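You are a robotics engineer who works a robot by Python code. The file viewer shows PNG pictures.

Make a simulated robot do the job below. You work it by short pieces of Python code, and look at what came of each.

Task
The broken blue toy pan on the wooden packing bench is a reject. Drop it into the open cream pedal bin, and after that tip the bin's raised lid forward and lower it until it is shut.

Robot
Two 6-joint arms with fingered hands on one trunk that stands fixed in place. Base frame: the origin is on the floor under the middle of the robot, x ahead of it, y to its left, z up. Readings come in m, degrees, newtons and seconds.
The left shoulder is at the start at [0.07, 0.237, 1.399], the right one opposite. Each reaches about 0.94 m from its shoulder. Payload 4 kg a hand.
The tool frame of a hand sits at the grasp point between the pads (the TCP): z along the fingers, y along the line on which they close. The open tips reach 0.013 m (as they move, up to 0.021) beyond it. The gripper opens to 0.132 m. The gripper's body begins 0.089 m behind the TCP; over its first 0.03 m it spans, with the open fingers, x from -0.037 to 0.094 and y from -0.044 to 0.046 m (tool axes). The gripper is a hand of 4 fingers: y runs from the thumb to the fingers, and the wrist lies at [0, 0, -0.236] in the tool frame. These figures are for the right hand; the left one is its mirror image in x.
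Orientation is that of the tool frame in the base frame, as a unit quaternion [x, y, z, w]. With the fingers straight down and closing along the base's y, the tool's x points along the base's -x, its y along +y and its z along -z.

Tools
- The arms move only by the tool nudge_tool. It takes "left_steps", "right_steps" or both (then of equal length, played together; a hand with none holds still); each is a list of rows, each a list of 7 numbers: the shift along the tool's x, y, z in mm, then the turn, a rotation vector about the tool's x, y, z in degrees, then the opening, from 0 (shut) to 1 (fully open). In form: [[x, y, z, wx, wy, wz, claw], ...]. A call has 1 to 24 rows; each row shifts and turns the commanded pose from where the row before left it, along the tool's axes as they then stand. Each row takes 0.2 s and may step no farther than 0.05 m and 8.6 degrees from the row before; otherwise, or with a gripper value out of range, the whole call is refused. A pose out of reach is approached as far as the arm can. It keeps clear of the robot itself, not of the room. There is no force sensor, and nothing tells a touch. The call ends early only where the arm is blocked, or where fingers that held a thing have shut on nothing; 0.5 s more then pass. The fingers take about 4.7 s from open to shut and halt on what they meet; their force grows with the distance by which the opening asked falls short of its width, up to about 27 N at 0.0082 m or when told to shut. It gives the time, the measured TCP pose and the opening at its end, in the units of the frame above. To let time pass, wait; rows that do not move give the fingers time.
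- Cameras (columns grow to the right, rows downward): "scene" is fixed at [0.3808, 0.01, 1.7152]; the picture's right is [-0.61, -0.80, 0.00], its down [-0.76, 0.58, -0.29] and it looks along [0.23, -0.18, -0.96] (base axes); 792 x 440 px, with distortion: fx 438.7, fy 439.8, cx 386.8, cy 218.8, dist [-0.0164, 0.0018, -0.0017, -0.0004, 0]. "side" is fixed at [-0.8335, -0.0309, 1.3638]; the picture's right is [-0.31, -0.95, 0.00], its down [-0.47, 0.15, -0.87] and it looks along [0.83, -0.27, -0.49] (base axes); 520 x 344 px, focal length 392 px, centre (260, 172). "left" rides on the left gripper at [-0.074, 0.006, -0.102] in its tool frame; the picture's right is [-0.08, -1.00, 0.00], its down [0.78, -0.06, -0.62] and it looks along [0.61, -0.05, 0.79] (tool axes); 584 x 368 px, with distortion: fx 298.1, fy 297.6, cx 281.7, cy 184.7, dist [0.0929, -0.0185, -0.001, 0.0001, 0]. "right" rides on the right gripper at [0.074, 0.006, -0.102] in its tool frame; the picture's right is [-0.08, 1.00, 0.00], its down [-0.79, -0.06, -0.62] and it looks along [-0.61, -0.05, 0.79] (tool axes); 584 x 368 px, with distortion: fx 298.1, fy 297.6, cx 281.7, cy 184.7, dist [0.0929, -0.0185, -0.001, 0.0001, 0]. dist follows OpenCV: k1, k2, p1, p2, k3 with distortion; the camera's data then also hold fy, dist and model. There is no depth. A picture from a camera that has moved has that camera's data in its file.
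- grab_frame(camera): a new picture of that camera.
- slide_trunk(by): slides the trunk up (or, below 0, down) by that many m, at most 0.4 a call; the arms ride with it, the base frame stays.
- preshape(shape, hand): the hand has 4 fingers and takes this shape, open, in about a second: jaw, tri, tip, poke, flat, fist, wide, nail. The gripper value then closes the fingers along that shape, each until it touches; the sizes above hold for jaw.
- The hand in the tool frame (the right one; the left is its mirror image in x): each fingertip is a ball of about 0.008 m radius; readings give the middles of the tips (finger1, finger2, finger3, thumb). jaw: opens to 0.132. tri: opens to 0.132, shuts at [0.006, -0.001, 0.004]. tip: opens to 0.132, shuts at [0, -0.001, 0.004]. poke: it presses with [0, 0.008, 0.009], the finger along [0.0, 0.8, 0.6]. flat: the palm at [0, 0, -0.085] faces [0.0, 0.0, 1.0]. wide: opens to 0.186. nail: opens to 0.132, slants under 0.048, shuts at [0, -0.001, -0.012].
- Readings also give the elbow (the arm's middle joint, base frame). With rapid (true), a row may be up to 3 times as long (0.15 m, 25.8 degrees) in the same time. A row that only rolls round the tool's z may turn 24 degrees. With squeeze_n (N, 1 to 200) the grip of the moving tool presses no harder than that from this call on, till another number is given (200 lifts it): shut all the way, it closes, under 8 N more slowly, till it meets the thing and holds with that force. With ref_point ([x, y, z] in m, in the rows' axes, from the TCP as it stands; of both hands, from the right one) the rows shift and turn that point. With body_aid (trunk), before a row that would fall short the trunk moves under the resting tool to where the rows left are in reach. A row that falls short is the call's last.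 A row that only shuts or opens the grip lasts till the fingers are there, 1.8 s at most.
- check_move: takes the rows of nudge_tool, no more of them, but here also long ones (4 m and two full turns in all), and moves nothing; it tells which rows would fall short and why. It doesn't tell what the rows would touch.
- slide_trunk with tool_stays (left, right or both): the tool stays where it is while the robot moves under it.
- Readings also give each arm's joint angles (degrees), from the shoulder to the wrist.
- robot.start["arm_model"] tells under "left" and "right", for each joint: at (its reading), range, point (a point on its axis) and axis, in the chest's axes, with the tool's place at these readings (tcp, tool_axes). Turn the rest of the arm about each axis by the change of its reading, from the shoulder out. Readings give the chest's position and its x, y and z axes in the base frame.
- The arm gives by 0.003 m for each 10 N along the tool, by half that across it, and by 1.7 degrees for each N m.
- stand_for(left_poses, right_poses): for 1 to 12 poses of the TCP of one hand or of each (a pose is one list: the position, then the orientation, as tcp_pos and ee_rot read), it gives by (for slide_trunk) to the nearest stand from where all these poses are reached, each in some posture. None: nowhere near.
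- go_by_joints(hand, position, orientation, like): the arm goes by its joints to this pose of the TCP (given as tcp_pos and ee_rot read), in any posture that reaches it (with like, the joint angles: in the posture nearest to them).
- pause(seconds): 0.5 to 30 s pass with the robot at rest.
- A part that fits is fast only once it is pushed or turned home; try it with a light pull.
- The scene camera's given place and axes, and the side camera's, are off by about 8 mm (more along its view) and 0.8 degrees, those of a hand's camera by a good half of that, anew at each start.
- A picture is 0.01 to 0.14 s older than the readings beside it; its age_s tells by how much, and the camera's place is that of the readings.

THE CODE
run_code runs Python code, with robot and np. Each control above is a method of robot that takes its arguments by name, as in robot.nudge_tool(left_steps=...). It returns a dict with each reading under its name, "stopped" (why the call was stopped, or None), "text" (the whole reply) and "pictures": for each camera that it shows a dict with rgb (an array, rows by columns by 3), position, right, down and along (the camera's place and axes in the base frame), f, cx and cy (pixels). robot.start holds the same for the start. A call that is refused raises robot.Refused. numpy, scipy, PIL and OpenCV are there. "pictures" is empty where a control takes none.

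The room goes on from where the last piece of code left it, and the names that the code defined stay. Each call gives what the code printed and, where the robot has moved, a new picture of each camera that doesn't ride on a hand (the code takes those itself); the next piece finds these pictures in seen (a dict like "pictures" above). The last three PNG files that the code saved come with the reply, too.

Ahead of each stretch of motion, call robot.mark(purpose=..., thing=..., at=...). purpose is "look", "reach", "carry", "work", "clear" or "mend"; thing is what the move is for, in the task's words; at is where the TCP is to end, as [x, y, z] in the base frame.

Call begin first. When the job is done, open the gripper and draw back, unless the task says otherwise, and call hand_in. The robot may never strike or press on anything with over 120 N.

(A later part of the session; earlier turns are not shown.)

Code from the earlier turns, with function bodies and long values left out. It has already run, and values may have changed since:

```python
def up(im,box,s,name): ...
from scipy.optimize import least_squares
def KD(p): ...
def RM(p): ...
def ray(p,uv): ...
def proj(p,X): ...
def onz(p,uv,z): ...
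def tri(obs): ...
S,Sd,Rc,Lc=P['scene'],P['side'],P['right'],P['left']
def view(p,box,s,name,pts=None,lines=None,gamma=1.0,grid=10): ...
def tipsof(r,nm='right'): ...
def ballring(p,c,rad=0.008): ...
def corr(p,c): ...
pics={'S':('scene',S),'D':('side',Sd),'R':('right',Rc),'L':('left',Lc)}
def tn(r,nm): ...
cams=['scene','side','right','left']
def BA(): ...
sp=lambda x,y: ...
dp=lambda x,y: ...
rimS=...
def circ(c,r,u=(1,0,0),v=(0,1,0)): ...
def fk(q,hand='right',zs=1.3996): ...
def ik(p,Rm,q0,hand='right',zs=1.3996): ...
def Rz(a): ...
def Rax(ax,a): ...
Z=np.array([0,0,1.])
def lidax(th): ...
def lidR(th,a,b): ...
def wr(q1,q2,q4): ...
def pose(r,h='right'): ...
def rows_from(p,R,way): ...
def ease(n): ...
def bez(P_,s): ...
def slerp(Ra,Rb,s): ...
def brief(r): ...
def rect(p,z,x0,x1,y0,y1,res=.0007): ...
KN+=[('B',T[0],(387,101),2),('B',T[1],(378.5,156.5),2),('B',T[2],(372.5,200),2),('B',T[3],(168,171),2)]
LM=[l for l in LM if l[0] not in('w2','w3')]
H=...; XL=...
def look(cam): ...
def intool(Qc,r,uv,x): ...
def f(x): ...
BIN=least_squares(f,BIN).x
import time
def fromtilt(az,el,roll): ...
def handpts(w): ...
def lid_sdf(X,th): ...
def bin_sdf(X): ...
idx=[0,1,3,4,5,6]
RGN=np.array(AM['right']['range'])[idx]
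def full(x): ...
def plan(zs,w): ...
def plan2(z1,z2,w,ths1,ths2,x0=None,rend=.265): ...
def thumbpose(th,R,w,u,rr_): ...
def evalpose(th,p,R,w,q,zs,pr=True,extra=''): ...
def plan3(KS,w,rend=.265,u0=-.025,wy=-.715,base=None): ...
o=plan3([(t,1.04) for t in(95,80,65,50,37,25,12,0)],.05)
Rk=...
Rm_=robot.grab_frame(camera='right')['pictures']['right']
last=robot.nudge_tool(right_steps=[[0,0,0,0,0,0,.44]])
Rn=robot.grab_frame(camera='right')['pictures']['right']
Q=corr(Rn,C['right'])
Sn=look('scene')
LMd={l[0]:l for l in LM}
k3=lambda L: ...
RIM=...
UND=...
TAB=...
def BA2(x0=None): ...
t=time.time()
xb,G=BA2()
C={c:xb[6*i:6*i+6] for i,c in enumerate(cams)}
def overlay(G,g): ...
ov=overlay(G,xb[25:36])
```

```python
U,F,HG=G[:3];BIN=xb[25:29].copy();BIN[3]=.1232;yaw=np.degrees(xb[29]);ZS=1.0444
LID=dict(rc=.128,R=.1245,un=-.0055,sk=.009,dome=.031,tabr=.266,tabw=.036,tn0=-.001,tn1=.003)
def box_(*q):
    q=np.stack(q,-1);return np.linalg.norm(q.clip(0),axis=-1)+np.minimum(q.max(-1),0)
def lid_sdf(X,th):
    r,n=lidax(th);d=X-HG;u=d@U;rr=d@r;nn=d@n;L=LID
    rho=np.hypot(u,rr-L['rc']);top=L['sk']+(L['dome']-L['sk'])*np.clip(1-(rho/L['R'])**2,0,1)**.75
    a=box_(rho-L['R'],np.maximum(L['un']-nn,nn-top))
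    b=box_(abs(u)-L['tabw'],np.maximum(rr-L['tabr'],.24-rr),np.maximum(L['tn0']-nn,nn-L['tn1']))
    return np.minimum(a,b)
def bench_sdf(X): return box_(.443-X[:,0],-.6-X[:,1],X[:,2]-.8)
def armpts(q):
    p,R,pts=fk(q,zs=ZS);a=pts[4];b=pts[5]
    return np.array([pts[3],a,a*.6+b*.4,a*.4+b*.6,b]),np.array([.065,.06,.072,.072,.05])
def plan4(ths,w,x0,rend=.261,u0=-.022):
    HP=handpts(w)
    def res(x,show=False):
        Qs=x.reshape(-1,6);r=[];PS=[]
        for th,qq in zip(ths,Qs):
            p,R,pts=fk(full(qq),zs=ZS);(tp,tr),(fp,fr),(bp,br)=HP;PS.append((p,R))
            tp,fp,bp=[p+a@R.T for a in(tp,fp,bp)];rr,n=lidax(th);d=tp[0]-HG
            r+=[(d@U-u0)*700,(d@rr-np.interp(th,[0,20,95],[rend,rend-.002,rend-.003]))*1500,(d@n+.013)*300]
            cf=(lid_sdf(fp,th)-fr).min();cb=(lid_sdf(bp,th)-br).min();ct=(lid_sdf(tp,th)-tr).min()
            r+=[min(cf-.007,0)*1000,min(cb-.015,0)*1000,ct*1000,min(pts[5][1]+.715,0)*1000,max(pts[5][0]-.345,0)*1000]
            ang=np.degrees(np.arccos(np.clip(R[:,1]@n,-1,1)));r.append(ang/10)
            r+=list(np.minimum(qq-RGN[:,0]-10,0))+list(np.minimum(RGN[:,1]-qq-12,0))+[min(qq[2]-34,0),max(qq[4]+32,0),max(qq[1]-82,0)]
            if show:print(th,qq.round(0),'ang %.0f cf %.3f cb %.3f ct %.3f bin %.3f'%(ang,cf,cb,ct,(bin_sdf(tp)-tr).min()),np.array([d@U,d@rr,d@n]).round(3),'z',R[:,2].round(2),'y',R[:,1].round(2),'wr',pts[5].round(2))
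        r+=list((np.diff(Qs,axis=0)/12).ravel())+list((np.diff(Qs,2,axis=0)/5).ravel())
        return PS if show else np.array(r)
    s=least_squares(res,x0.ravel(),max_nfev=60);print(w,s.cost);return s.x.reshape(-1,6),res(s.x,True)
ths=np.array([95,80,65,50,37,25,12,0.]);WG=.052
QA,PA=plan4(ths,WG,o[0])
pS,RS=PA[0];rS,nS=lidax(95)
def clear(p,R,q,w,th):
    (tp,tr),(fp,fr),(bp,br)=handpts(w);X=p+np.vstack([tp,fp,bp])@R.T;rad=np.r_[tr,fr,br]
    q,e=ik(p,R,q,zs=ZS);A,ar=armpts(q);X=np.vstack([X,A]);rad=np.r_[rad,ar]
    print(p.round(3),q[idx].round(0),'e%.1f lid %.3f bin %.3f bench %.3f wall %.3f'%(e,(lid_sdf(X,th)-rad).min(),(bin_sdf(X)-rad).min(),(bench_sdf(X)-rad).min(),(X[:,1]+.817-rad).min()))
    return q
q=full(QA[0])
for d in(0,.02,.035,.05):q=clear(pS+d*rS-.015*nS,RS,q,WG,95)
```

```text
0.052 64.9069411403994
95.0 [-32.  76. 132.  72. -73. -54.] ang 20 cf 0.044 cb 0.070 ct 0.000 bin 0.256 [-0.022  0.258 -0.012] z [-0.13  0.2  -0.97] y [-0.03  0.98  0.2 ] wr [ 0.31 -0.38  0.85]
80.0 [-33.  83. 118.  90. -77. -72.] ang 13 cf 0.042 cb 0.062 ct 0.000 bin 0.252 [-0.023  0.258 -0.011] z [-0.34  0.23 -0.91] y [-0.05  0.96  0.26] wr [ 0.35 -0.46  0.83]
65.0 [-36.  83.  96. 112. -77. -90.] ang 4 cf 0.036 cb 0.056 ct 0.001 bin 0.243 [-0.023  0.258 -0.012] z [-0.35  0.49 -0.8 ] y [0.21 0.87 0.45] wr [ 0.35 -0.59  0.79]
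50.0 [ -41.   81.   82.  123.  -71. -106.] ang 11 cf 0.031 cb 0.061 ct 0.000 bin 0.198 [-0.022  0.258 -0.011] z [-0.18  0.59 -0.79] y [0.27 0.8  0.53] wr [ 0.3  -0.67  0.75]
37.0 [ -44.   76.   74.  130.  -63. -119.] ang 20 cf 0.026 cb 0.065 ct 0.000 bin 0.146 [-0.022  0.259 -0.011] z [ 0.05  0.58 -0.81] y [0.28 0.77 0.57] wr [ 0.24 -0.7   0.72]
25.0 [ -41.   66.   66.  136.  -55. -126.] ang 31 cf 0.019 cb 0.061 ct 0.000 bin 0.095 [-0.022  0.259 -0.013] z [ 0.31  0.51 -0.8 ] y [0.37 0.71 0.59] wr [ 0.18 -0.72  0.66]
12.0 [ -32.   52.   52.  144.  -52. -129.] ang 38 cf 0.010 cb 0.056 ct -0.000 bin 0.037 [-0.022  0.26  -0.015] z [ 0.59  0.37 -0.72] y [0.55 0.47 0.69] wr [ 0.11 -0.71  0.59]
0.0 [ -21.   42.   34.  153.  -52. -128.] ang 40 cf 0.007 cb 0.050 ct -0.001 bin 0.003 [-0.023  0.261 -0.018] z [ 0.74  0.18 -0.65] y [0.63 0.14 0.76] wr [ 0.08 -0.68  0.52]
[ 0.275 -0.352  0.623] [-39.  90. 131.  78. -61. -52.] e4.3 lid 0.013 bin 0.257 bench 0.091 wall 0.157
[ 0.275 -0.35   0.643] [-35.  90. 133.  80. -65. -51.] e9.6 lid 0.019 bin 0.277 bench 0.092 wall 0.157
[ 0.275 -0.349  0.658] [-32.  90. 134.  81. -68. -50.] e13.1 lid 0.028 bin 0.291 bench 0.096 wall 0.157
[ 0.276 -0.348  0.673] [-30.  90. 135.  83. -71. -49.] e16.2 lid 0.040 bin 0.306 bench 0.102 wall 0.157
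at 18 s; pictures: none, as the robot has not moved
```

```python
qc=np.array(last['right_joint angles'])[idx];WA=.058;HPA=handpts(WA)
XH=np.vstack([a for a,_ in HPA]);RH=np.concatenate([b for _,b in HPA])
ss=np.linspace(0,1,25)[1:]
def resA(x):
    cp=[qc]+list(x.reshape(-1,6));r=[];prev=fk(full(qc),zs=ZS)[0];pq=qc
    for s in ss:
        qq=bez(cp,s);p,R,pts=fk(full(qq),zs=ZS);X=p+XH@R.T;A,ar=armpts(full(qq))
        r+=[min((lid_sdf(X,95)-RH).min()-np.interp(s,[0,.7,1],[.04,.022,.017]),0)*1500,min((bin_sdf(X)-RH).min()-.04,0)*1000,min((bench_sdf(A)-ar).min()-.045,0)*1000,max(qq[1]-78,0),max(qq[2]-135,0)]
        r+=list((p-prev)*60)+list((qq-pq)/8);prev=p;pq=qq
    d=X[0]-HG;r+=[(d@U+.021)*1000,(d@rS-.257)*2000,(d@nS+.036)*1000]+list((qq-QA[0])/6)
    return np.array(r)
x0=np.array([[-35,70,105,65,-65,-75],[-20,78,115,80,-90,-65],[-20,72,130,72,-90,-55],QA[0]])
s=least_squares(resA,x0.ravel(),max_nfev=60);print(s.cost);CP=[qc]+list(s.x.reshape(-1,6))
for s_ in np.linspace(0,1,21):
    qq=full(bez(CP,s_));p,R,_=fk(qq,zs=ZS);print('%.2f'%s_,R[:,2].round(2),end=' ');clear(p,R,qq,WA,95)
print(pose(last)[0])
```

```text
18.496084687191818
0.00 [ 0.  0. -1.] [ 0.272 -0.53   0.331] [-20.  38.  74.  43. -58. -94.] e0.0 lid 0.080 bin 0.043 bench 0.122 wall 0.230
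0.05 [ 0.    0.06 -1.  ] [ 0.275 -0.522  0.35 ] [-21.  40.  78.  48. -60. -92.] e0.0 lid 0.076 bin 0.053 bench 0.118 wall 0.222
0.10 [-0.01  0.09 -1.  ] [ 0.276 -0.517  0.37 ] [-23.  43.  81.  52. -62. -91.] e0.0 lid 0.073 bin 0.064 bench 0.115 wall 0.217
0.15 [-0.03  0.1  -0.99] [ 0.275 -0.513  0.392] [-25.  46.  86.  54. -64. -90.] e0.0 lid 0.071 bin 0.075 bench 0.111 wall 0.214
0.20 [-0.05  0.1  -0.99] [ 0.275 -0.51   0.414] [-27.  49.  90.  55. -66. -89.] e0.0 lid 0.069 bin 0.088 bench 0.106 wall 0.213
0.25 [-0.08  0.08 -0.99] [ 0.274 -0.506  0.436] [-29.  52.  94.  56. -69. -87.] e0.0 lid 0.065 bin 0.101 bench 0.100 wall 0.211
0.30 [-0.11  0.07 -0.99] [ 0.274 -0.501  0.458] [-30.  56.  98.  57. -71. -86.] e0.0 lid 0.061 bin 0.116 bench 0.093 wall 0.211
0.35 [-0.14  0.05 -0.99] [ 0.274 -0.495  0.481] [-31.  59. 102.  58. -74. -85.] e0.0 lid 0.056 bin 0.133 bench 0.086 wall 0.208
0.40 [-0.17  0.03 -0.99] [ 0.275 -0.489  0.503] [-31.  62. 106.  60. -76. -84.] e0.0 lid 0.050 bin 0.150 bench 0.078 wall 0.200
0.45 [-0.2   0.02 -0.98] [ 0.276 -0.482  0.525] [-31.  65. 109.  61. -79. -83.] e0.0 lid 0.044 bin 0.168 bench 0.070 wall 0.191
0.50 [-0.23  0.01 -0.97] [ 0.277 -0.475  0.547] [-30.  67. 112.  64. -82. -82.] e0.0 lid 0.037 bin 0.188 bench 0.062 wall 0.185
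0.55 [-0.26  0.01 -0.97] [ 0.279 -0.467  0.568] [-29.  70. 114.  67. -85. -82.] e0.0 lid 0.031 bin 0.207 bench 0.054 wall 0.179
0.60 [-0.29  0.01 -0.96] [ 0.28  -0.459  0.588] [-28.  72. 116.  70. -87. -81.] e0.0 lid 0.027 bin 0.227 bench 0.047 wall 0.175
0.65 [-0.31  0.02 -0.95] [ 0.28  -0.45   0.608] [-27.  74. 118.  73. -89. -79.] e0.0 lid 0.023 bin 0.246 bench 0.045 wall 0.171
0.70 [-0.33  0.04 -0.94] [ 0.281 -0.441  0.625] [-25.  75. 119.  77. -91. -78.] e0.0 lid 0.022 bin 0.263 bench 0.046 wall 0.168
0.75 [-0.34  0.06 -0.94] [ 0.282 -0.43   0.639] [-24.  77. 120.  80. -92. -76.] e0.0 lid 0.021 bin 0.278 bench 0.050 wall 0.167
0.80 [-0.35  0.08 -0.93] [ 0.282 -0.419  0.649] [-23.  78. 121.  82. -91. -74.] e0.0 lid 0.020 bin 0.288 bench 0.055 wall 0.165
0.85 [-0.34  0.11 -0.93] [ 0.282 -0.407  0.653] [-23.  78. 123.  83. -90. -71.] e0.0 lid 0.021 bin 0.290 bench 0.059 wall 0.165
0.90 [-0.31  0.12 -0.94] [ 0.281 -0.394  0.649] [-24.  78. 125.  83. -88. -67.] e0.0 lid 0.019 bin 0.285 bench 0.064 wall 0.165
0.95 [-0.26  0.14 -0.95] [ 0.279 -0.378  0.639] [-27.  78. 127.  80. -83. -62.] e0.0 lid 0.019 bin 0.274 bench 0.070 wall 0.165
1.00 [-0.19  0.15 -0.97] [ 0.274 -0.358  0.622] [-31.  77. 130.  74. -77. -56.] e0.0 lid 0.022 bin 0.256 bench 0.085 wall 0.166
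[ 0.2717 -0.5302  0.3302]
at 18 s; pictures: none, as the robot has not moved
```

```python
p0,R0=pose(last)
way=[(*fk(full(bez(CP,.85*s)),zs=ZS)[:2],.44) for s in ease(15)]
rows=rows_from(p0,R0,way);ck=robot.check_move(right_steps=rows)['text'];print(ck)
print(np.linalg.norm(np.array(rows)[:,:3],axis=1).max(),np.linalg.norm(np.array(rows)[:,3:6],axis=1).max(),way[-1][0])
if 'every row is in reach' in ck:
    robot.mark(purpose='reach',thing="the bin's raised lid",at=[.274,-.358,.622])
    last=robot.nudge_tool(right_steps=rows);brief(last);cmd=way[-1]
    Rp=robot.grab_frame(camera='right')['pictures']['right'];Q=corr(Rp,C['right']);r_p=last
    def tabout(th,nn):
        r,n=lidax(th);return np.array([HG+a*r+b*U+nn*n for a,b in[(.246,.036),(LID['tabr'],.036),(LID['tabr'],0),(LID['tabr'],-.036),(.246,-.036)]])
    view(Q,(0,0,584,368),3,'a.png',None,[tabout(95,-.001),tabout(95,.003)],0.7,grid=20)
```

```text
every row is in reach
right fingertips at the last pose, as now bent (base frame): [[0.251, -0.375, 0.661], [0.272, -0.369, 0.654], [0.293, -0.365, 0.647], [0.286, -0.444, 0.643]]
39.19628768841227 5.7959593487996095 [ 0.2817 -0.4072  0.6525]
{'stopped': None, 'time': 21.2, 'right_tcp_pos': [0.2802, -0.4071, 0.6517], 'right_ee_rot': [-0.101, 0.978, 0.069, -0.167], 'right_gripper_width': 0.0578, 'right_fingertips': [[0.0228, 0.0368, 0.005], [0.0004, 0.0374, 0.0052], [-0.0226, 0.0369, 0.0052], [0.0002, -0.0387, 0.0037]], 'right_joint angles': [-23.5, 77.8, 0.0, 123.3, 82.7, -90.6, -70.2], 'right_elbow': [0.0688, -0.5868, 0.9633], 'chest position': [0.0002, -0.0014, 1.0444], 'left_tcp_pos': [0.8084, 0.2363, 0.9984]}
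at 21 s; pictures: scene, side, a.png
```

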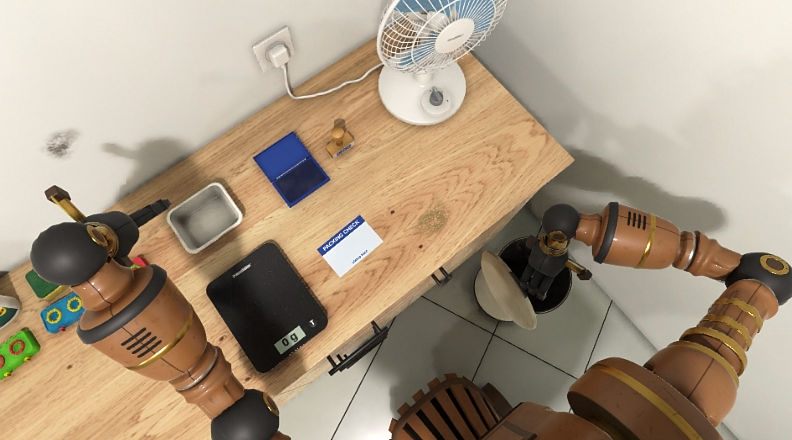

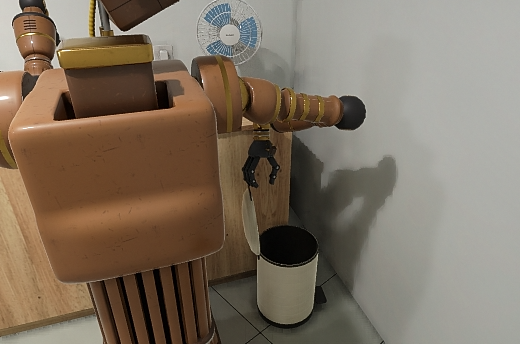

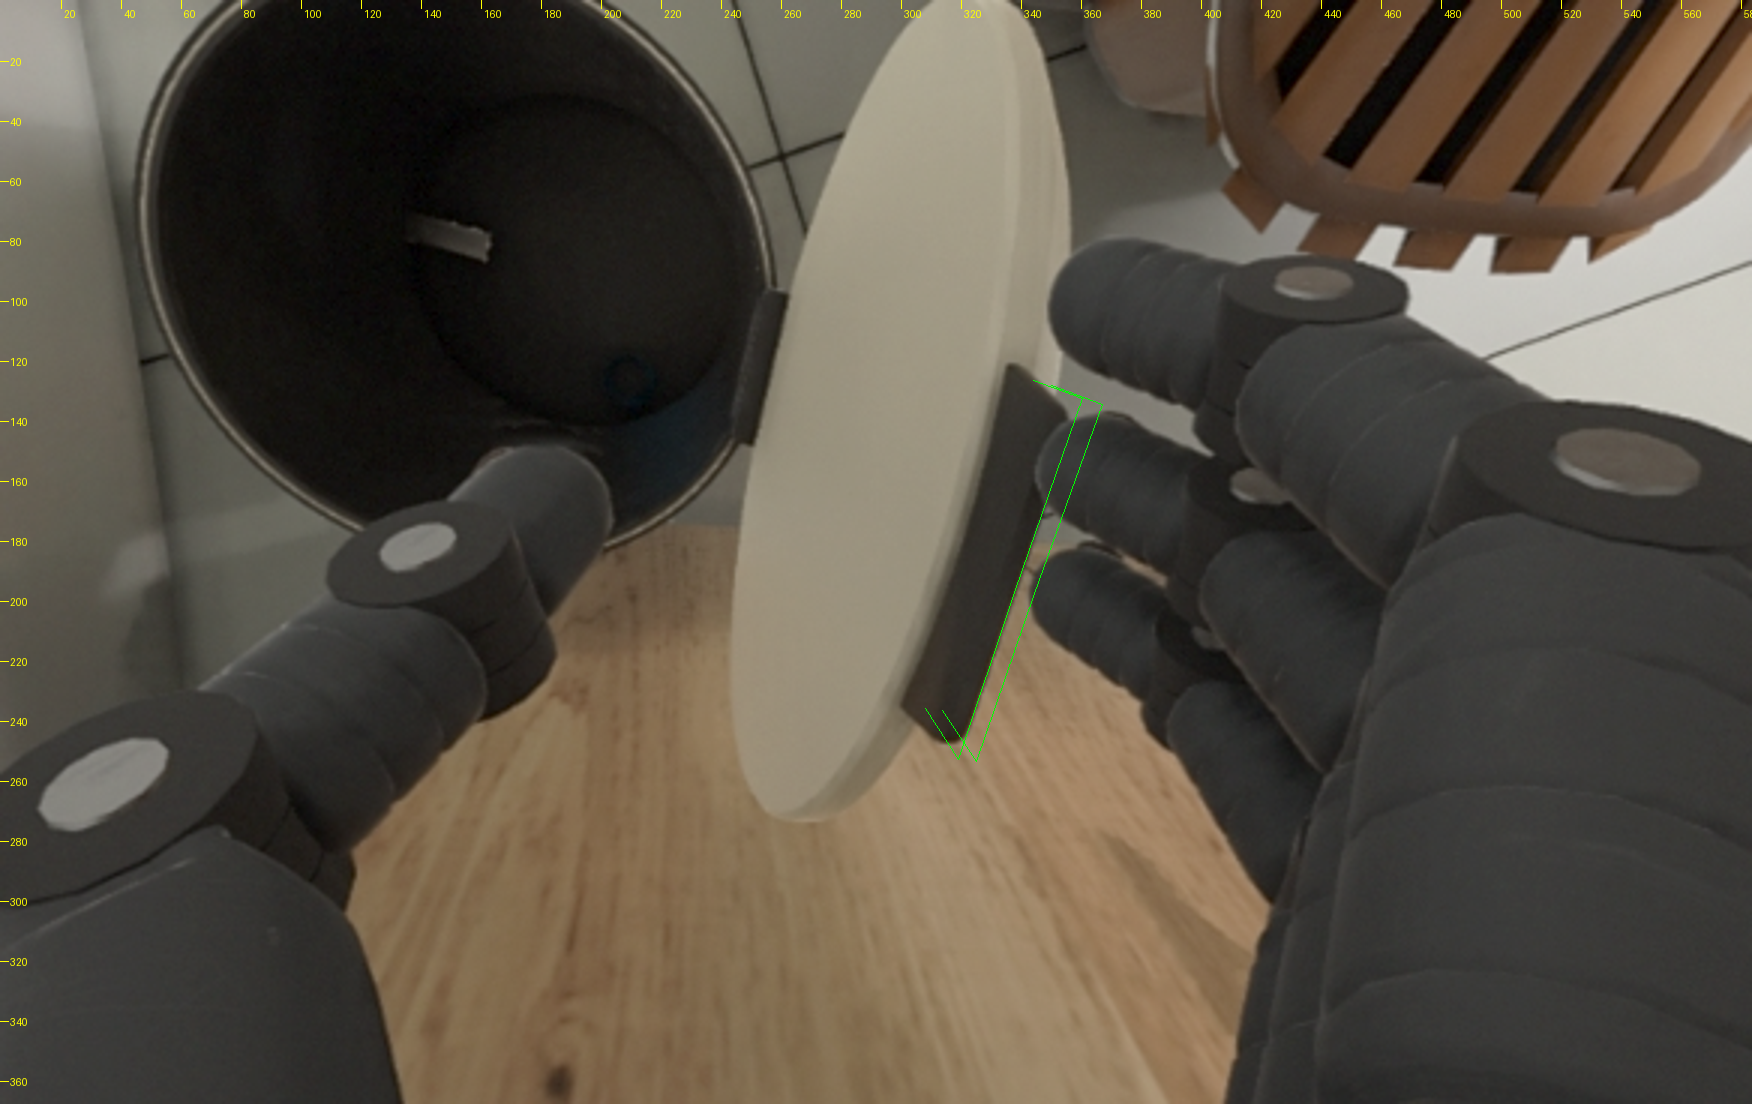

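```python
way=[(*fk(full(bez(CP,.85+.15*s)),zs=ZS)[:2],.44) for s in ease(6)]
way=[(p-.003*nS*s,R,.44-.06*max(0,2*s-1)) for (p,R,c),s in zip(way,ease(6))]
rows=rows_from(cmd[0],cmd[1],way);ck=robot.check_move(right_steps=rows)['text'];print(ck,way[-1][0])
if 'every row is in reach' in ck:
    last=robot.nudge_tool(right_steps=rows);brief(last);cmd=way[-1]
    Rq=robot.grab_frame(camera='right')['pictures']['right'];Q=corr(Rq,C['right']);r_q=last
    view(Q,(0,0,584,368),3,'a.png',None,None,0.7,grid=20)
    view(look('side'),(225,135,300,235),10,'b.png',tipsof(last),None,0.6)
```

```text
every row is in reach
right fingertips at the last pose, as now bent (base frame): [[0.247, -0.324, 0.627], [0.269, -0.323, 0.623], [0.292, -0.321, 0.619], [0.273, -0.398, 0.612]] [ 0.2736 -0.3612  0.6225]
{'stopped': None, 'time': 22.9, 'right_tcp_pos': [0.2726, -0.3598, 0.6225], 'right_ee_rot': [-0.026, 0.992, 0.078, -0.093], 'right_gripper_width': 0.05, 'right_fingertips': [[0.0226, 0.0327, 0.0054], [-0.0002, 0.0338, 0.0052], [-0.0234, 0.0333, 0.0058], [-0.0001, -0.034, 0.0032]], 'right_joint angles': [-33.3, 80.8, 0.0, 130.4, 75.3, -73.2, -54.8], 'right_elbow': [0.0689, -0.5891, 0.9792], 'chest position': [0.0005, -0.0009, 1.0444], 'left_tcp_pos': [0.8081, 0.237, 0.997]}
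at 23 s; pictures: scene, side, a.png, b.png
```

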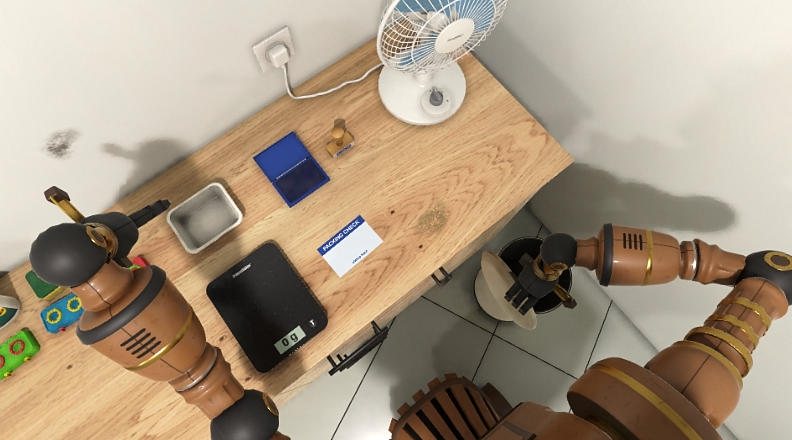

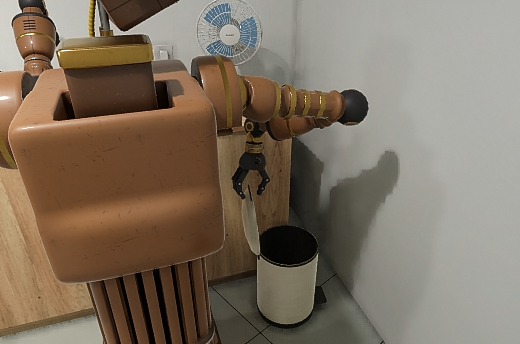

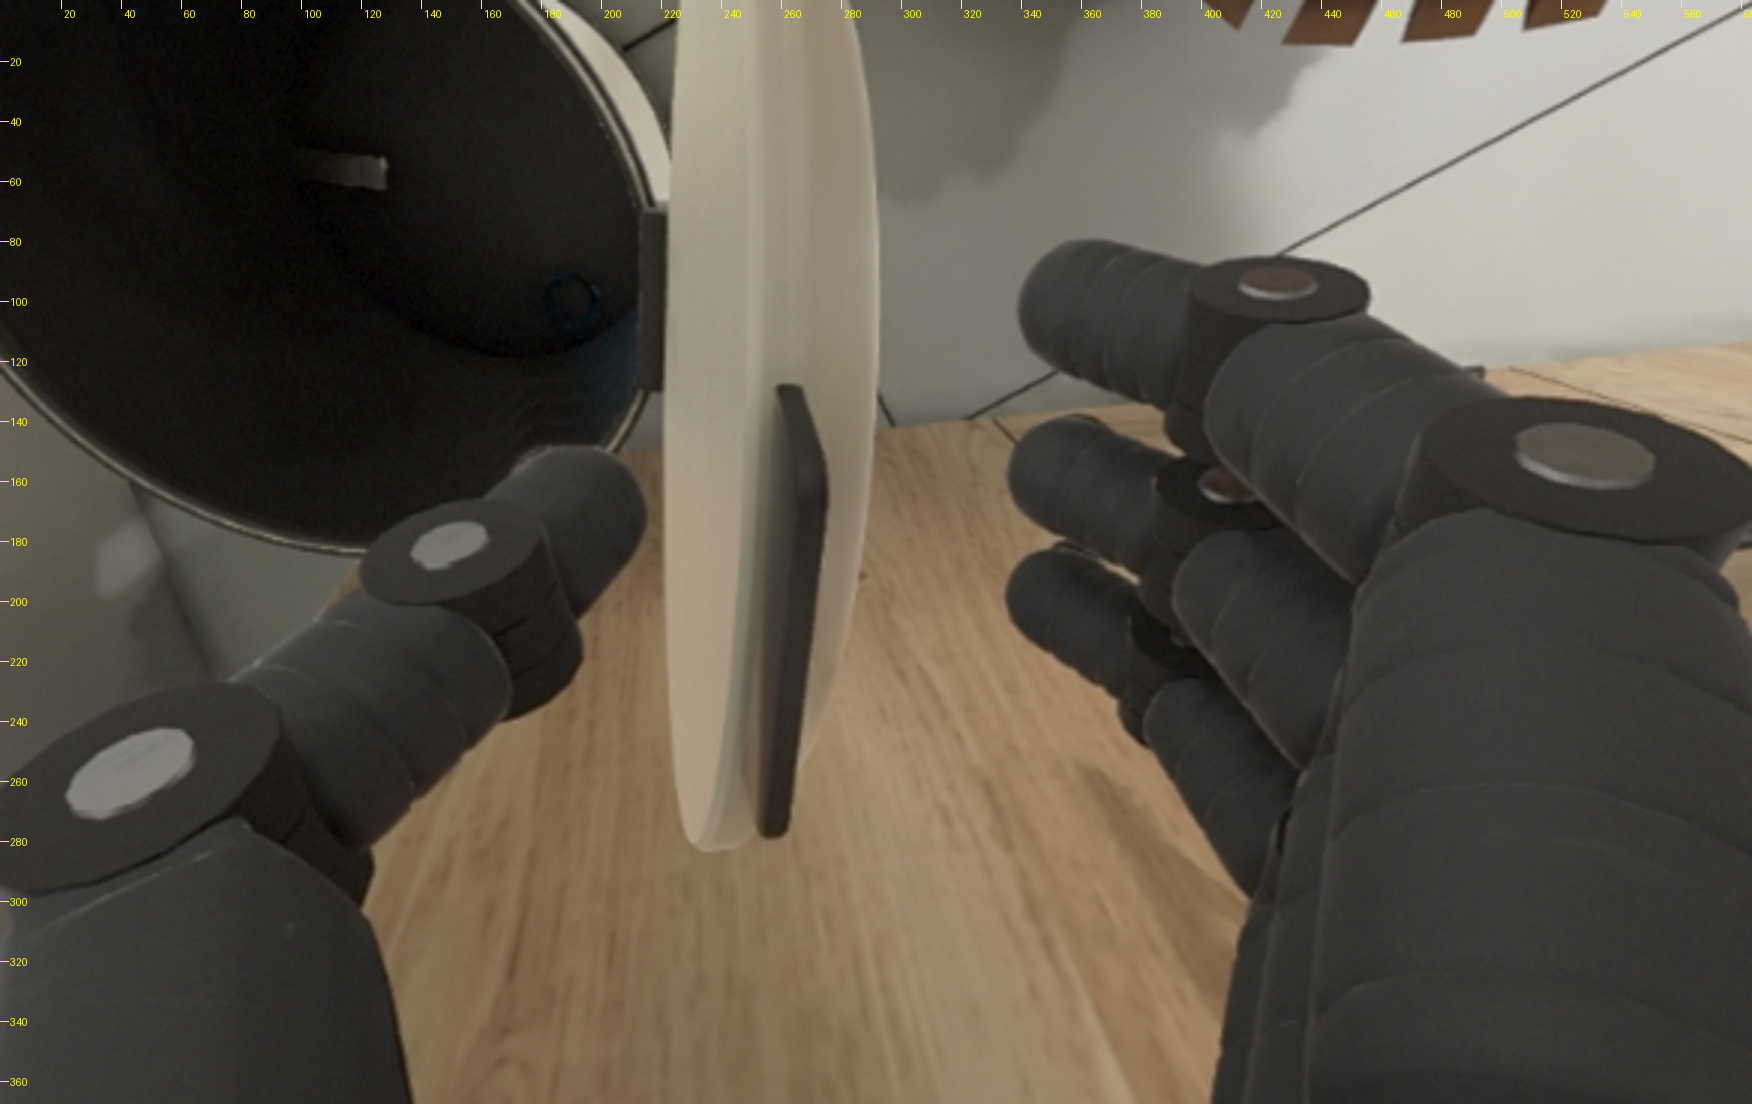

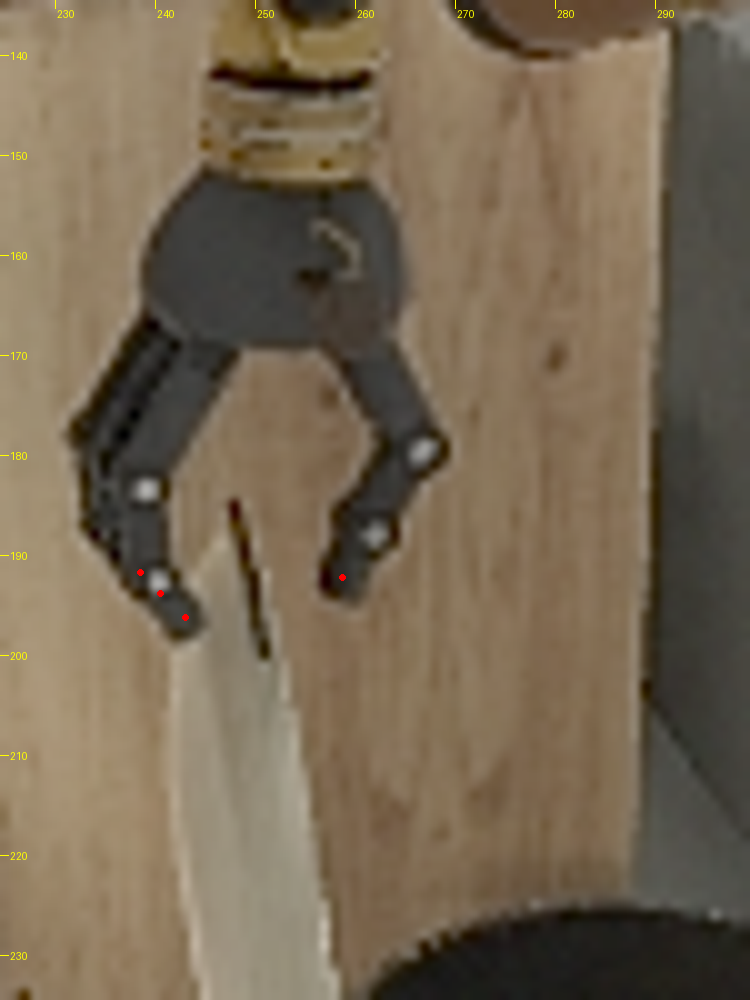

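```python
pics['P']=('right',Rp);pics['Q']=('right',Rq)
LMd['t1'][2]['P']=k3([(783,157)])[0];LMd['t2'][2]['P']=k3([(140,363)])[0];LMd['kd2'][2]['P']=k3([(560,1083)])[0]
RIM['P']=k3([(135,210),(150,110),(190,35),(680,65),(745,165),(775,280),(160,345),(230,445),(320,515),(660,527),(720,462)])
RIM['Q']=k3([(2,378),(100,465),(200,520),(340,556),(535,2),(600,88),(650,195),(635,432)])
UND['P']=k3([(945,5),(880,75),(830,175),(790,300),(755,450),(735,590),(733,700),(750,785)])
UND['Q']=k3([(678,10),(668,200),(663,450),(668,680),(682,810)])
UND['K']=UND['K'][:5]
SIL={'K':k3([(1610,417),(1655,424),(1690,405),(1750,320)]),'P':k3([(1040,382),(1062,408),(1027,570),(988,675),(962,738),(945,744),(925,728)]),
     'Q':k3([(820,440),(828,495),(815,620),(800,740),(790,825),(772,838)]),'D':[(247.8,184.0)]}
ROOT=[('P',k3([(1008,364)])[0],-1),('Q',k3([(778,386)])[0],-1),('K',k3([(1558,397)])[0],1),('P',k3([(902,705)])[0],1)]
T=tipsof(r_q);KN+=[('Q',T[3],k3([(578,510)])[0],2),('D',T[3],(258.7,192.5),.6),('D',T[0],(242.9,196.5),.6)]
hk=['R','B','K','N','P','Q']
def geom(g):
    cx,cy,zr,rb,yw,th,hd,hz=g[:8]
    U_=Rz(np.degrees(yw))@[1,0,0];F_=Rz(np.degrees(yw))@[0,-1,0];c=np.array([cx,cy,zr+.001])
    hg=c-hd*F_+hz*Z;Rl=Rax(-U_,np.degrees(th));return U_,F_,hg,hg+Rl@(c-hg),Rl@F_,Rl@Z
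from scipy.spatial import ConvexHull
def tabpts(g):
    U_,F_,hg,lc,lr,ln=geom(g);a=np.linspace(0,np.pi/2,7);cr=.006
    o=[(g[10],.118)]+[(g[10]-cr+cr*np.cos(t),g[9]-cr+cr*np.sin(t)) for t in a]
    o=o+[(-u,r) for u,r in o[::-1]]
    return np.array([lc+u*U_+r*lr+(g[11]+dn)*ln for dn in(0,.004) for u,r in o])
def res3(x):
    C_={c:x[6*i:6*i+6] for i,c in enumerate(cams)};H_=x[24];g=x[25:37];E=x[37:73].reshape(6,6);X=x[73:].reshape(-1,3)
    Q={k:corr(p,C_[c]+(E[hk.index(k)] if k in hk else 0)) for k,(c,p) in pics.items()};r=list((E/np.array([.0008]*3+[.002]*3)).ravel())
    for c in cams:
        s=1 if c in('scene','side') else .6
        r+=list(C_[c]/(s*np.array([.006,.006,.01,.01,.01,.01])))
    for (n,z,o),Xi in zip(LM,X):
        for k,uv in o.items(): r+=list((proj(Q[k],Xi)[0]-uv)/.7)
        if z is not None: r.append((Xi[2]-(H_ if z=='H' else z))/.0007)
    for k,Xi,uv,s in KN: r+=list((proj(corr(pics[k][1],C_['right']) if k in hk else Q[k],Xi)[0]-uv)/s)
    for k,L in RIM.items():
        for uv in L: r.append((np.linalg.norm(onz(Q[k],uv,g[2])[:2]-g[:2])-g[3])/(.003 if k in 'SD' else .0015))
    U_,F_,hg,lc,lr,ln=geom(g)
    t=np.linspace(0,2*np.pi,180,endpoint=False)[:,None];ring=lc+g[8]*(np.cos(t)*U_+np.sin(t)*lr)
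    for D_,pts in((UND,ring),(SIL,tabpts(g))):
        for k,L in D_.items():
            eq=ConvexHull(proj(Q[k],pts)).equations
            r+=list((np.c_[np.array(L),np.ones(len(L))]@eq.T).max(1)/1.0)
    for k,uv,sg in ROOT: r+=list((proj(Q[k],lc+sg*g[10]*U_+np.sqrt(g[8]**2-g[10]**2)*lr+g[11]*ln)[0]-uv)/1.5)
    r.append((g[8]-g[3]-.001)/.002)
    return np.array(r)
t=time.time();x0=np.r_[xb[:36],.005,np.zeros(36),xb[36:]];x0[34]=.138
s=least_squares(res3,x0,loss='soft_l1',x_scale=.01,max_nfev=14);xc=s.x;g=xc[25:37]
print(g,np.degrees(g[4:6]),'\n',np.sqrt(np.diag(np.linalg.inv(s.jac.T@s.jac)))[25:37],np.sqrt(np.mean(s.fun**2)),np.abs(s.fun).max(),time.time()-t)
G=geom(g);print(G);C={c:xc[6*i:6*i+6] for i,c in enumerate(cams)};E=xc[37:73].reshape(6,6);print(C,E)
ov=[circ(g[:3],g[3]),circ(G[3],g[8],G[0],G[4]),tabpts(g),np.array([G[2]-.04*G[0],G[2]+.04*G[0]])]
view(corr(Rp,C['right']+E[4]),(30,0,400,290),4,'a.png',None,ov,0.7,grid=20)
view(corr(Rq,C['right']+E[5]),(30,0,400,290),4,'b.png',None,ov,0.7,grid=20)
```

```text
[ 0.2775 -0.5114  0.3463  0.1227 -0.1587  1.6462  0.1268  0.0043  0.1212  0.1401  0.0363  0.0036] [-9.0908 94.3184] 
 [0.001  0.0011 0.0011 0.0005 0.0038 0.0065 0.001  0.0014 0.0013 0.0018 0.0005 0.0014] 0.5935074894061028 4.113615898666978 11.457264423370361
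(array([ 0.9874, -0.158 ,  0.    ]), array([-0.158 , -0.9874,  0.    ]), array([ 0.2975, -0.3862,  0.3517]), array([ 0.2984, -0.381 ,  0.4784]), array([0.0119, 0.0744, 0.9972]), array([ 0.1576,  0.9846, -0.0753]))
{'scene': array([ 0.    , -0.0009, -0.0043,  0.0023, -0.0114, -0.0056]), 'side': array([ 0.0021,  0.0015, -0.0014,  0.0076,  0.001 , -0.0015]), 'right': array([ 0.0024,  0.0025,  0.006 , -0.0018, -0.0088, -0.0019]), 'left': array([ 0.0014, -0.0002,  0.0002,  0.0021,  0.0007,  0.0042])} [[ 0.0003 -0.0001  0.0001 -0.0002 -0.0002 -0.0007]
 [-0.0004  0.0007 -0.      0.0006  0.0006 -0.0001]
 [-0.0002  0.0001  0.0002  0.0008  0.0004  0.0009]
 [-0.     -0.0001 -0.     -0.0003 -0.0001 -0.0001]
 [ 0.0002 -0.      0.     -0.0002 -0.0013  0.0001]
 [-0.     -0.0001  0.0001 -0.0007  0.0004 -0.0012]]
at 23 s; pictures: a.png, b.png
```

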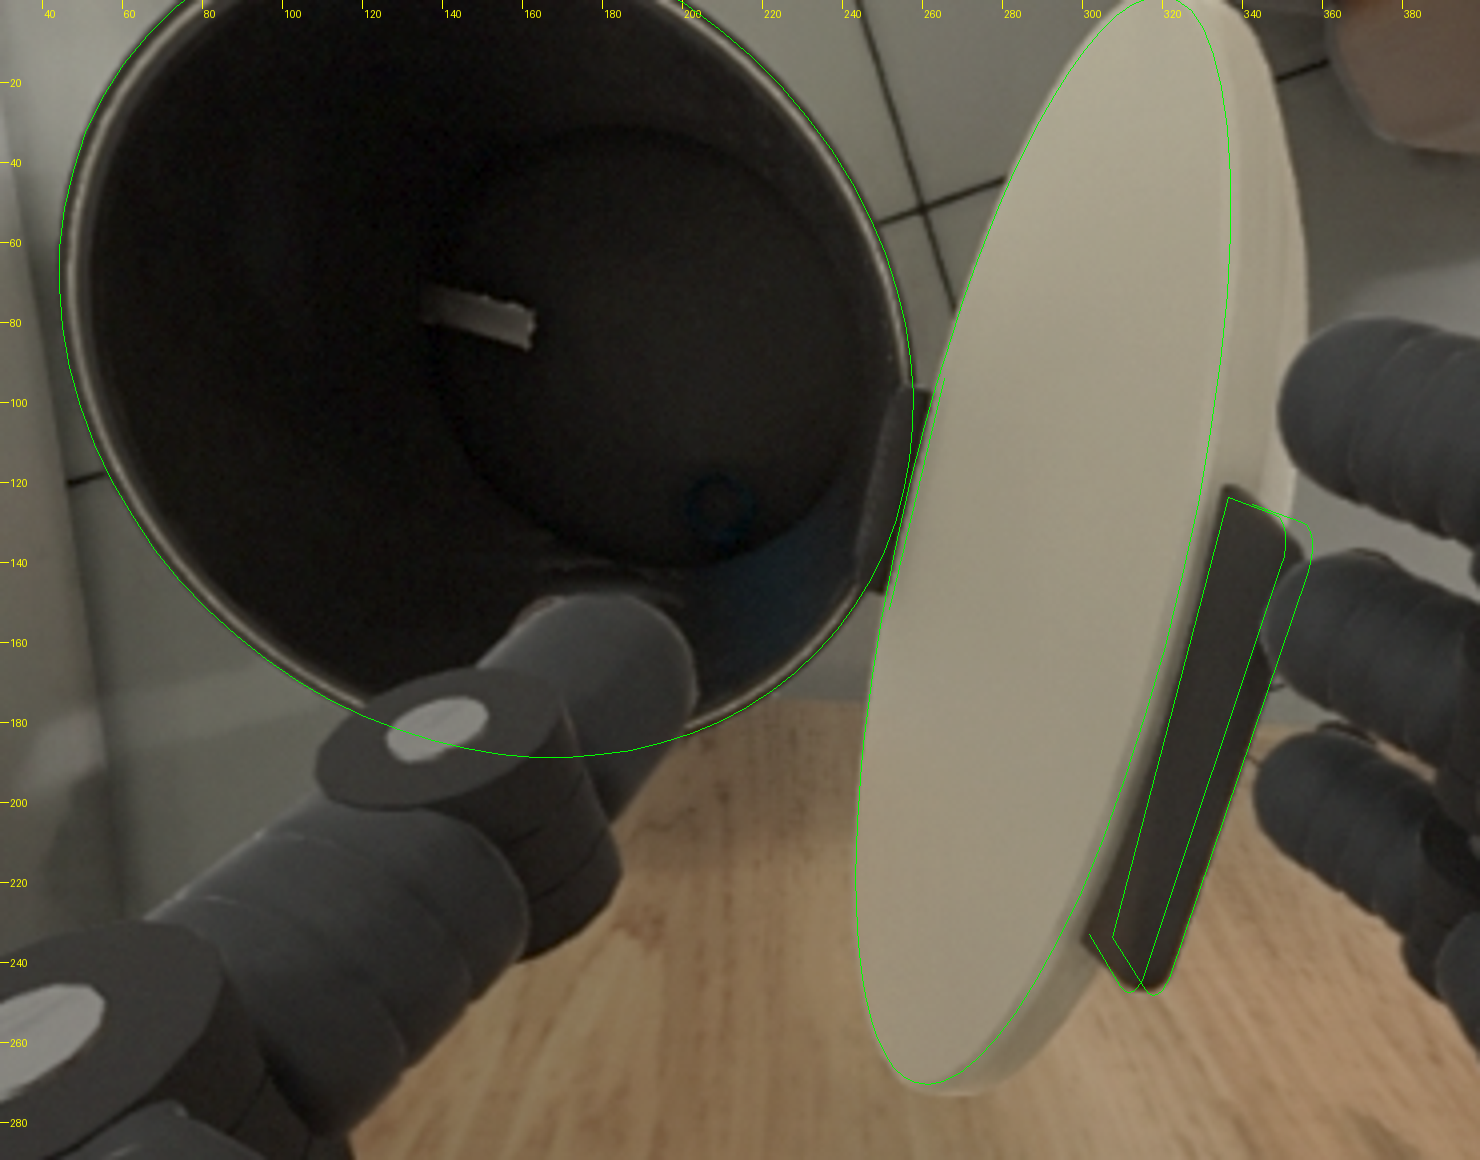

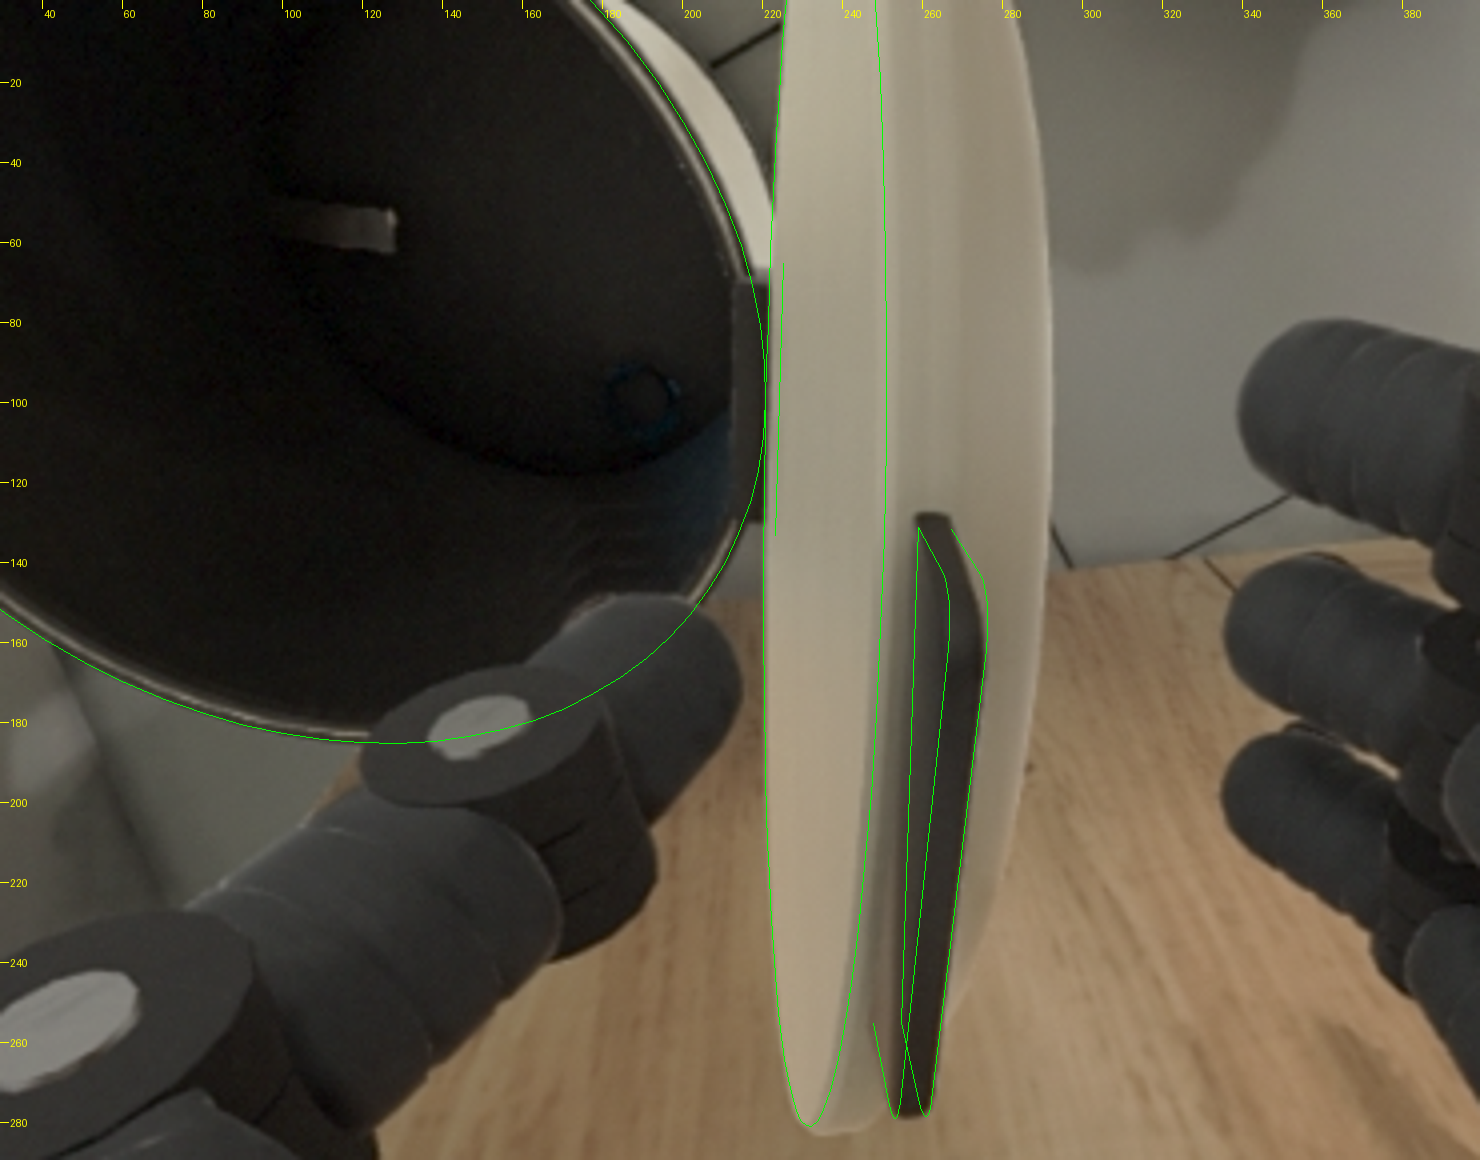

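```python
U,F,HG=G[:3];BIN=np.array([*g[:3],.1232]);TH0=94.3
LID=dict(rc=.1268,R=.1235,un=-.0043,sk=.010,dome=.032,tabr=.2665,tabw=.036,tn0=-.0007,tn1=.0033)
def lidc(X,th):
    r,n=lidax(th);return (np.atleast_2d(X)-HG)@np.array([U,r,n]).T
print(lidc(tipsof(last),TH0))
wof=lambda th:float(np.interp(th,[0,25,50,95],[.052,.04,.024,.024]))
ths=np.array([92.5,80,65,50,37,25,12,0.])
qnow=np.array(last['right_joint angles'])[idx]
def res5(x,show=False):
    Qs=x.reshape(-1,6);r=[]
    for th,qq in zip(ths,Qs):
        p,R,pts=fk(full(qq),zs=ZS);(tp,tr),(fp,fr),(bp,br)=HPS[th]
        tp,fp,bp=[p+a@R.T for a in(tp,fp,bp)];rr,n=lidax(th);d=tp[0]-HG
        rt=np.interp(th,[0,12,50,65,95],[.2605,.259,.256,.253,.248]);rf=np.linalg.norm(lidc(fp[15],th)[0,1:])
        r+=[(d@U+np.interp(th,[0,30,95],[.023,.02,.015]))*700,(d@rr-rt)*1500,(d@n+.013)*200,max(rf-.256,0)*1500]
        cf=(lid_sdf(fp,th)-fr).min();cb=(lid_sdf(bp,th)-br).min();ct=(lid_sdf(tp,th)-tr).min()
        r+=[min(cf-.006,0)*1000,min(cb-.015,0)*1000,ct*1500,min(pts[5][1]+.715,0)*1000,max(pts[5][0]-.35,0)*1000]
        ang=np.degrees(np.arccos(np.clip(R[:,1]@n,-1,1)));r.append(ang/10)
        r+=list(np.minimum(qq-RGN[:,0]-10,0))+list(np.minimum(RGN[:,1]-qq-12,0))+[min(qq[2]-34,0),max(qq[4]+32,0),max(qq[1]-79,0)]
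        if show:print(th,qq.round(0),'ang %.0f cf %.3f ct %.3f bin %.3f rf %.3f'%(ang,cf,ct,(bin_sdf(tp)-tr).min(),rf),np.array([d@U,d@rr,d@n]).round(3),'wr',pts[5].round(2))
    r+=list((np.diff(Qs,axis=0)/12).ravel())+list((np.diff(Qs,2,axis=0)/5).ravel())+list((Qs[0]-qnow)/8)
    return np.array(r)
HPS={th:handpts(wof(th)) for th in ths}
s=least_squares(res5,QA.ravel(),max_nfev=80);print(s.cost);res5(s.x,True);QB=s.x.reshape(-1,6)
from scipy.interpolate import CubicSpline
spl=CubicSpline(ths[::-1],QB[::-1])
def arcpose(th):
    R=fk(full(spl(max(th,0))),zs=ZS)[1];w=wof(th)
    p,nn=thumbpose(th,R,w,-np.interp(th,[0,30,95],[.023,.02,.015]),np.interp(th,[0,12,50,65,95],[.2605,.259,.256,.253,.248]))
    return p,R,w/.132
q=full(qnow)
for th in np.r_[92.5,np.arange(85,-1,-5)]:
    p,R,c=arcpose(th);q=evalpose(th,p,R,c*.132,q,ZS,extra='bench %.3f'%(bench_sdf(armpts(q)[0])-armpts(q)[1]).min())
```

```text
[[-0.0579  0.2778  0.0287]
 [-0.0362  0.2745  0.035 ]
 [-0.014   0.2701  0.04  ]
 [-0.0228  0.2608 -0.0301]]
138.0725904621886
92.5 [-25.  51. 135.  50. -96. -58.] ang 12 cf 0.040 ct -0.002 bin 0.245 rf 0.258 [-0.015  0.247  0.021] wr [ 0.3  -0.35  0.84]
80.0 [-26.  68. 124.  72. -89. -72.] ang 21 cf 0.035 ct -0.001 bin 0.246 rf 0.256 [-0.016  0.25   0.018] wr [ 0.34 -0.42  0.84]
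65.0 [-32.  79. 105.  89. -81. -90.] ang 18 cf 0.006 ct -0.000 bin 0.239 rf 0.247 [-0.018  0.253 -0.013] wr [ 0.35 -0.53  0.8 ]
50.0 [ -37.   79.   89.  104.  -73. -107.] ang 17 cf 0.005 ct -0.000 bin 0.197 rf 0.246 [-0.018  0.256 -0.009] wr [ 0.32 -0.63  0.76]
37.0 [ -40.   74.   76.  117.  -64. -119.] ang 24 cf 0.007 ct 0.000 bin 0.145 rf 0.238 [-0.019  0.257 -0.011] wr [ 0.26 -0.69  0.72]
25.0 [ -39.   65.   65.  129.  -56. -127.] ang 32 cf 0.008 ct 0.000 bin 0.093 rf 0.231 [-0.02   0.258 -0.013] wr [ 0.19 -0.72  0.66]
12.0 [ -31.   52.   49.  142.  -54. -130.] ang 37 cf 0.005 ct -0.000 bin 0.036 rf 0.234 [-0.022  0.259 -0.015] wr [ 0.11 -0.71  0.59]
0.0 [ -21.   42.   33.  153.  -52. -132.] ang 40 cf 0.005 ct -0.001 bin 0.004 rf 0.243 [-0.024  0.261 -0.017] wr [ 0.07 -0.68  0.52]
 92 1.0444 [-36.  77. 133.  61. -72. -48.] e0.0 ang 12 cf 0.009 cb 0.057 bin 0.245 z [-0.05  0.06 -1.  ] wr [ 0.29 -0.38  0.84] bench 0.087
 85 1.0444 [-40.  90. 126.  77. -64. -63.] e2.3 ang 19 cf 0.009 cb 0.056 bin 0.245 z [-0.18  0.1  -0.98] wr [ 0.32 -0.42  0.84] bench 0.104
 80 1.0444 [-39.  90. 121.  83. -66. -73.] e1.1 ang 21 cf 0.008 cb 0.054 bin 0.244 z [-0.26  0.12 -0.96] wr [ 0.33 -0.45  0.83] bench 0.078
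 75 1.0444 [-44.  97. 116.  92. -62. -80.] e0.0 ang 20 cf 0.008 cb 0.051 bin 0.244 z [-0.33  0.14 -0.94] wr [ 0.34 -0.47  0.82] bench 0.064
 70 1.0444 [-48. 100. 111. 100. -59. -86.] e0.0 ang 19 cf 0.008 cb 0.050 bin 0.242 z [-0.37  0.17 -0.92] wr [ 0.35 -0.5   0.81] bench 0.052
 65 1.0444 [-51. 101. 105. 107. -58. -93.] e0.0 ang 18 cf 0.006 cb 0.049 bin 0.239 z [-0.38  0.21 -0.9 ] wr [ 0.35 -0.53  0.8 ] bench 0.044
 60 1.0444 [ -53.  101.  100.  114.  -57. -100.] e0.0 ang 17 cf 0.005 cb 0.049 bin 0.230 z [-0.38  0.27 -0.89] wr [ 0.35 -0.56  0.79] bench 0.042
 55 1.0444 [ -56.  101.   94.  122.  -55. -109.] e0.0 ang 17 cf 0.005 cb 0.051 bin 0.214 z [-0.34  0.33 -0.88] wr [ 0.34 -0.6   0.77] bench 0.046
 50 1.0444 [ -60.  101.   88.  132.  -53. -118.] e0.0 ang 17 cf 0.005 cb 0.054 bin 0.197 z [-0.29  0.39 -0.87] wr [ 0.32 -0.63  0.76] bench 0.056
 45 1.0444 [ -66.  102.   84.  145.  -50. -129.] e0.2 ang 19 cf 0.006 cb 0.056 bin 0.177 z [-0.21  0.45 -0.87] wr [ 0.3  -0.66  0.75] bench 0.075
 40 1.0444 [ -66.   97.   81.  149.  -47. -132.] e6.1 ang 22 cf 0.007 cb 0.059 bin 0.157 z [-0.11  0.48 -0.87] wr [ 0.27 -0.67  0.74] bench 0.103
 35 1.0444 [ -66.   93.   80.  153.  -44. -136.] e12.3 ang 25 cf 0.007 cb 0.060 bin 0.136 z [ 0.    0.5  -0.86] wr [ 0.24 -0.68  0.72] bench 0.137
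 30 1.0444 [ -40.   70.   70.  124.  -59. -124.] e0.0 ang 29 cf 0.008 cb 0.060 bin 0.115 z [ 0.13  0.51 -0.85] wr [ 0.22 -0.71  0.69] bench 0.171
 25 1.0444 [ -39.   65.   66.  129.  -56. -127.] e0.0 ang 32 cf 0.008 cb 0.059 bin 0.094 z [ 0.26  0.5  -0.83] wr [ 0.19 -0.72  0.66] bench 0.200
 20 1.0444 [ -36.   60.   60.  134.  -55. -128.] e0.0 ang 35 cf 0.007 cb 0.057 bin 0.072 z [ 0.39  0.47 -0.79] wr [ 0.16 -0.72  0.64] bench 0.231
 15 1.0444 [ -33.   55.   54.  139.  -54. -130.] e0.0 ang 37 cf 0.006 cb 0.055 bin 0.049 z [ 0.51  0.42 -0.75] wr [ 0.13 -0.72  0.61] bench 0.260
 10 1.0444 [ -29.   50.   46.  144.  -54. -131.] e0.0 ang 38 cf 0.005 cb 0.054 bin 0.027 z [ 0.62  0.36 -0.7 ] wr [ 0.1  -0.71  0.57] bench 0.285
  5 1.0444 [ -24.   45.   39.  149.  -54. -131.] e0.0 ang 39 cf 0.004 cb 0.053 bin 0.007 z [ 0.7   0.28 -0.66] wr [ 0.09 -0.7   0.54] bench 0.305
  0 1.0444 [ -20.   42.   32.  152.  -53. -132.] e0.0 ang 40 cf 0.004 cb 0.048 bin 0.003 z [ 0.75  0.19 -0.64] wr [ 0.08 -0.68  0.51] bench 0.319
at 23 s; pictures: none, as the robot has not moved
```

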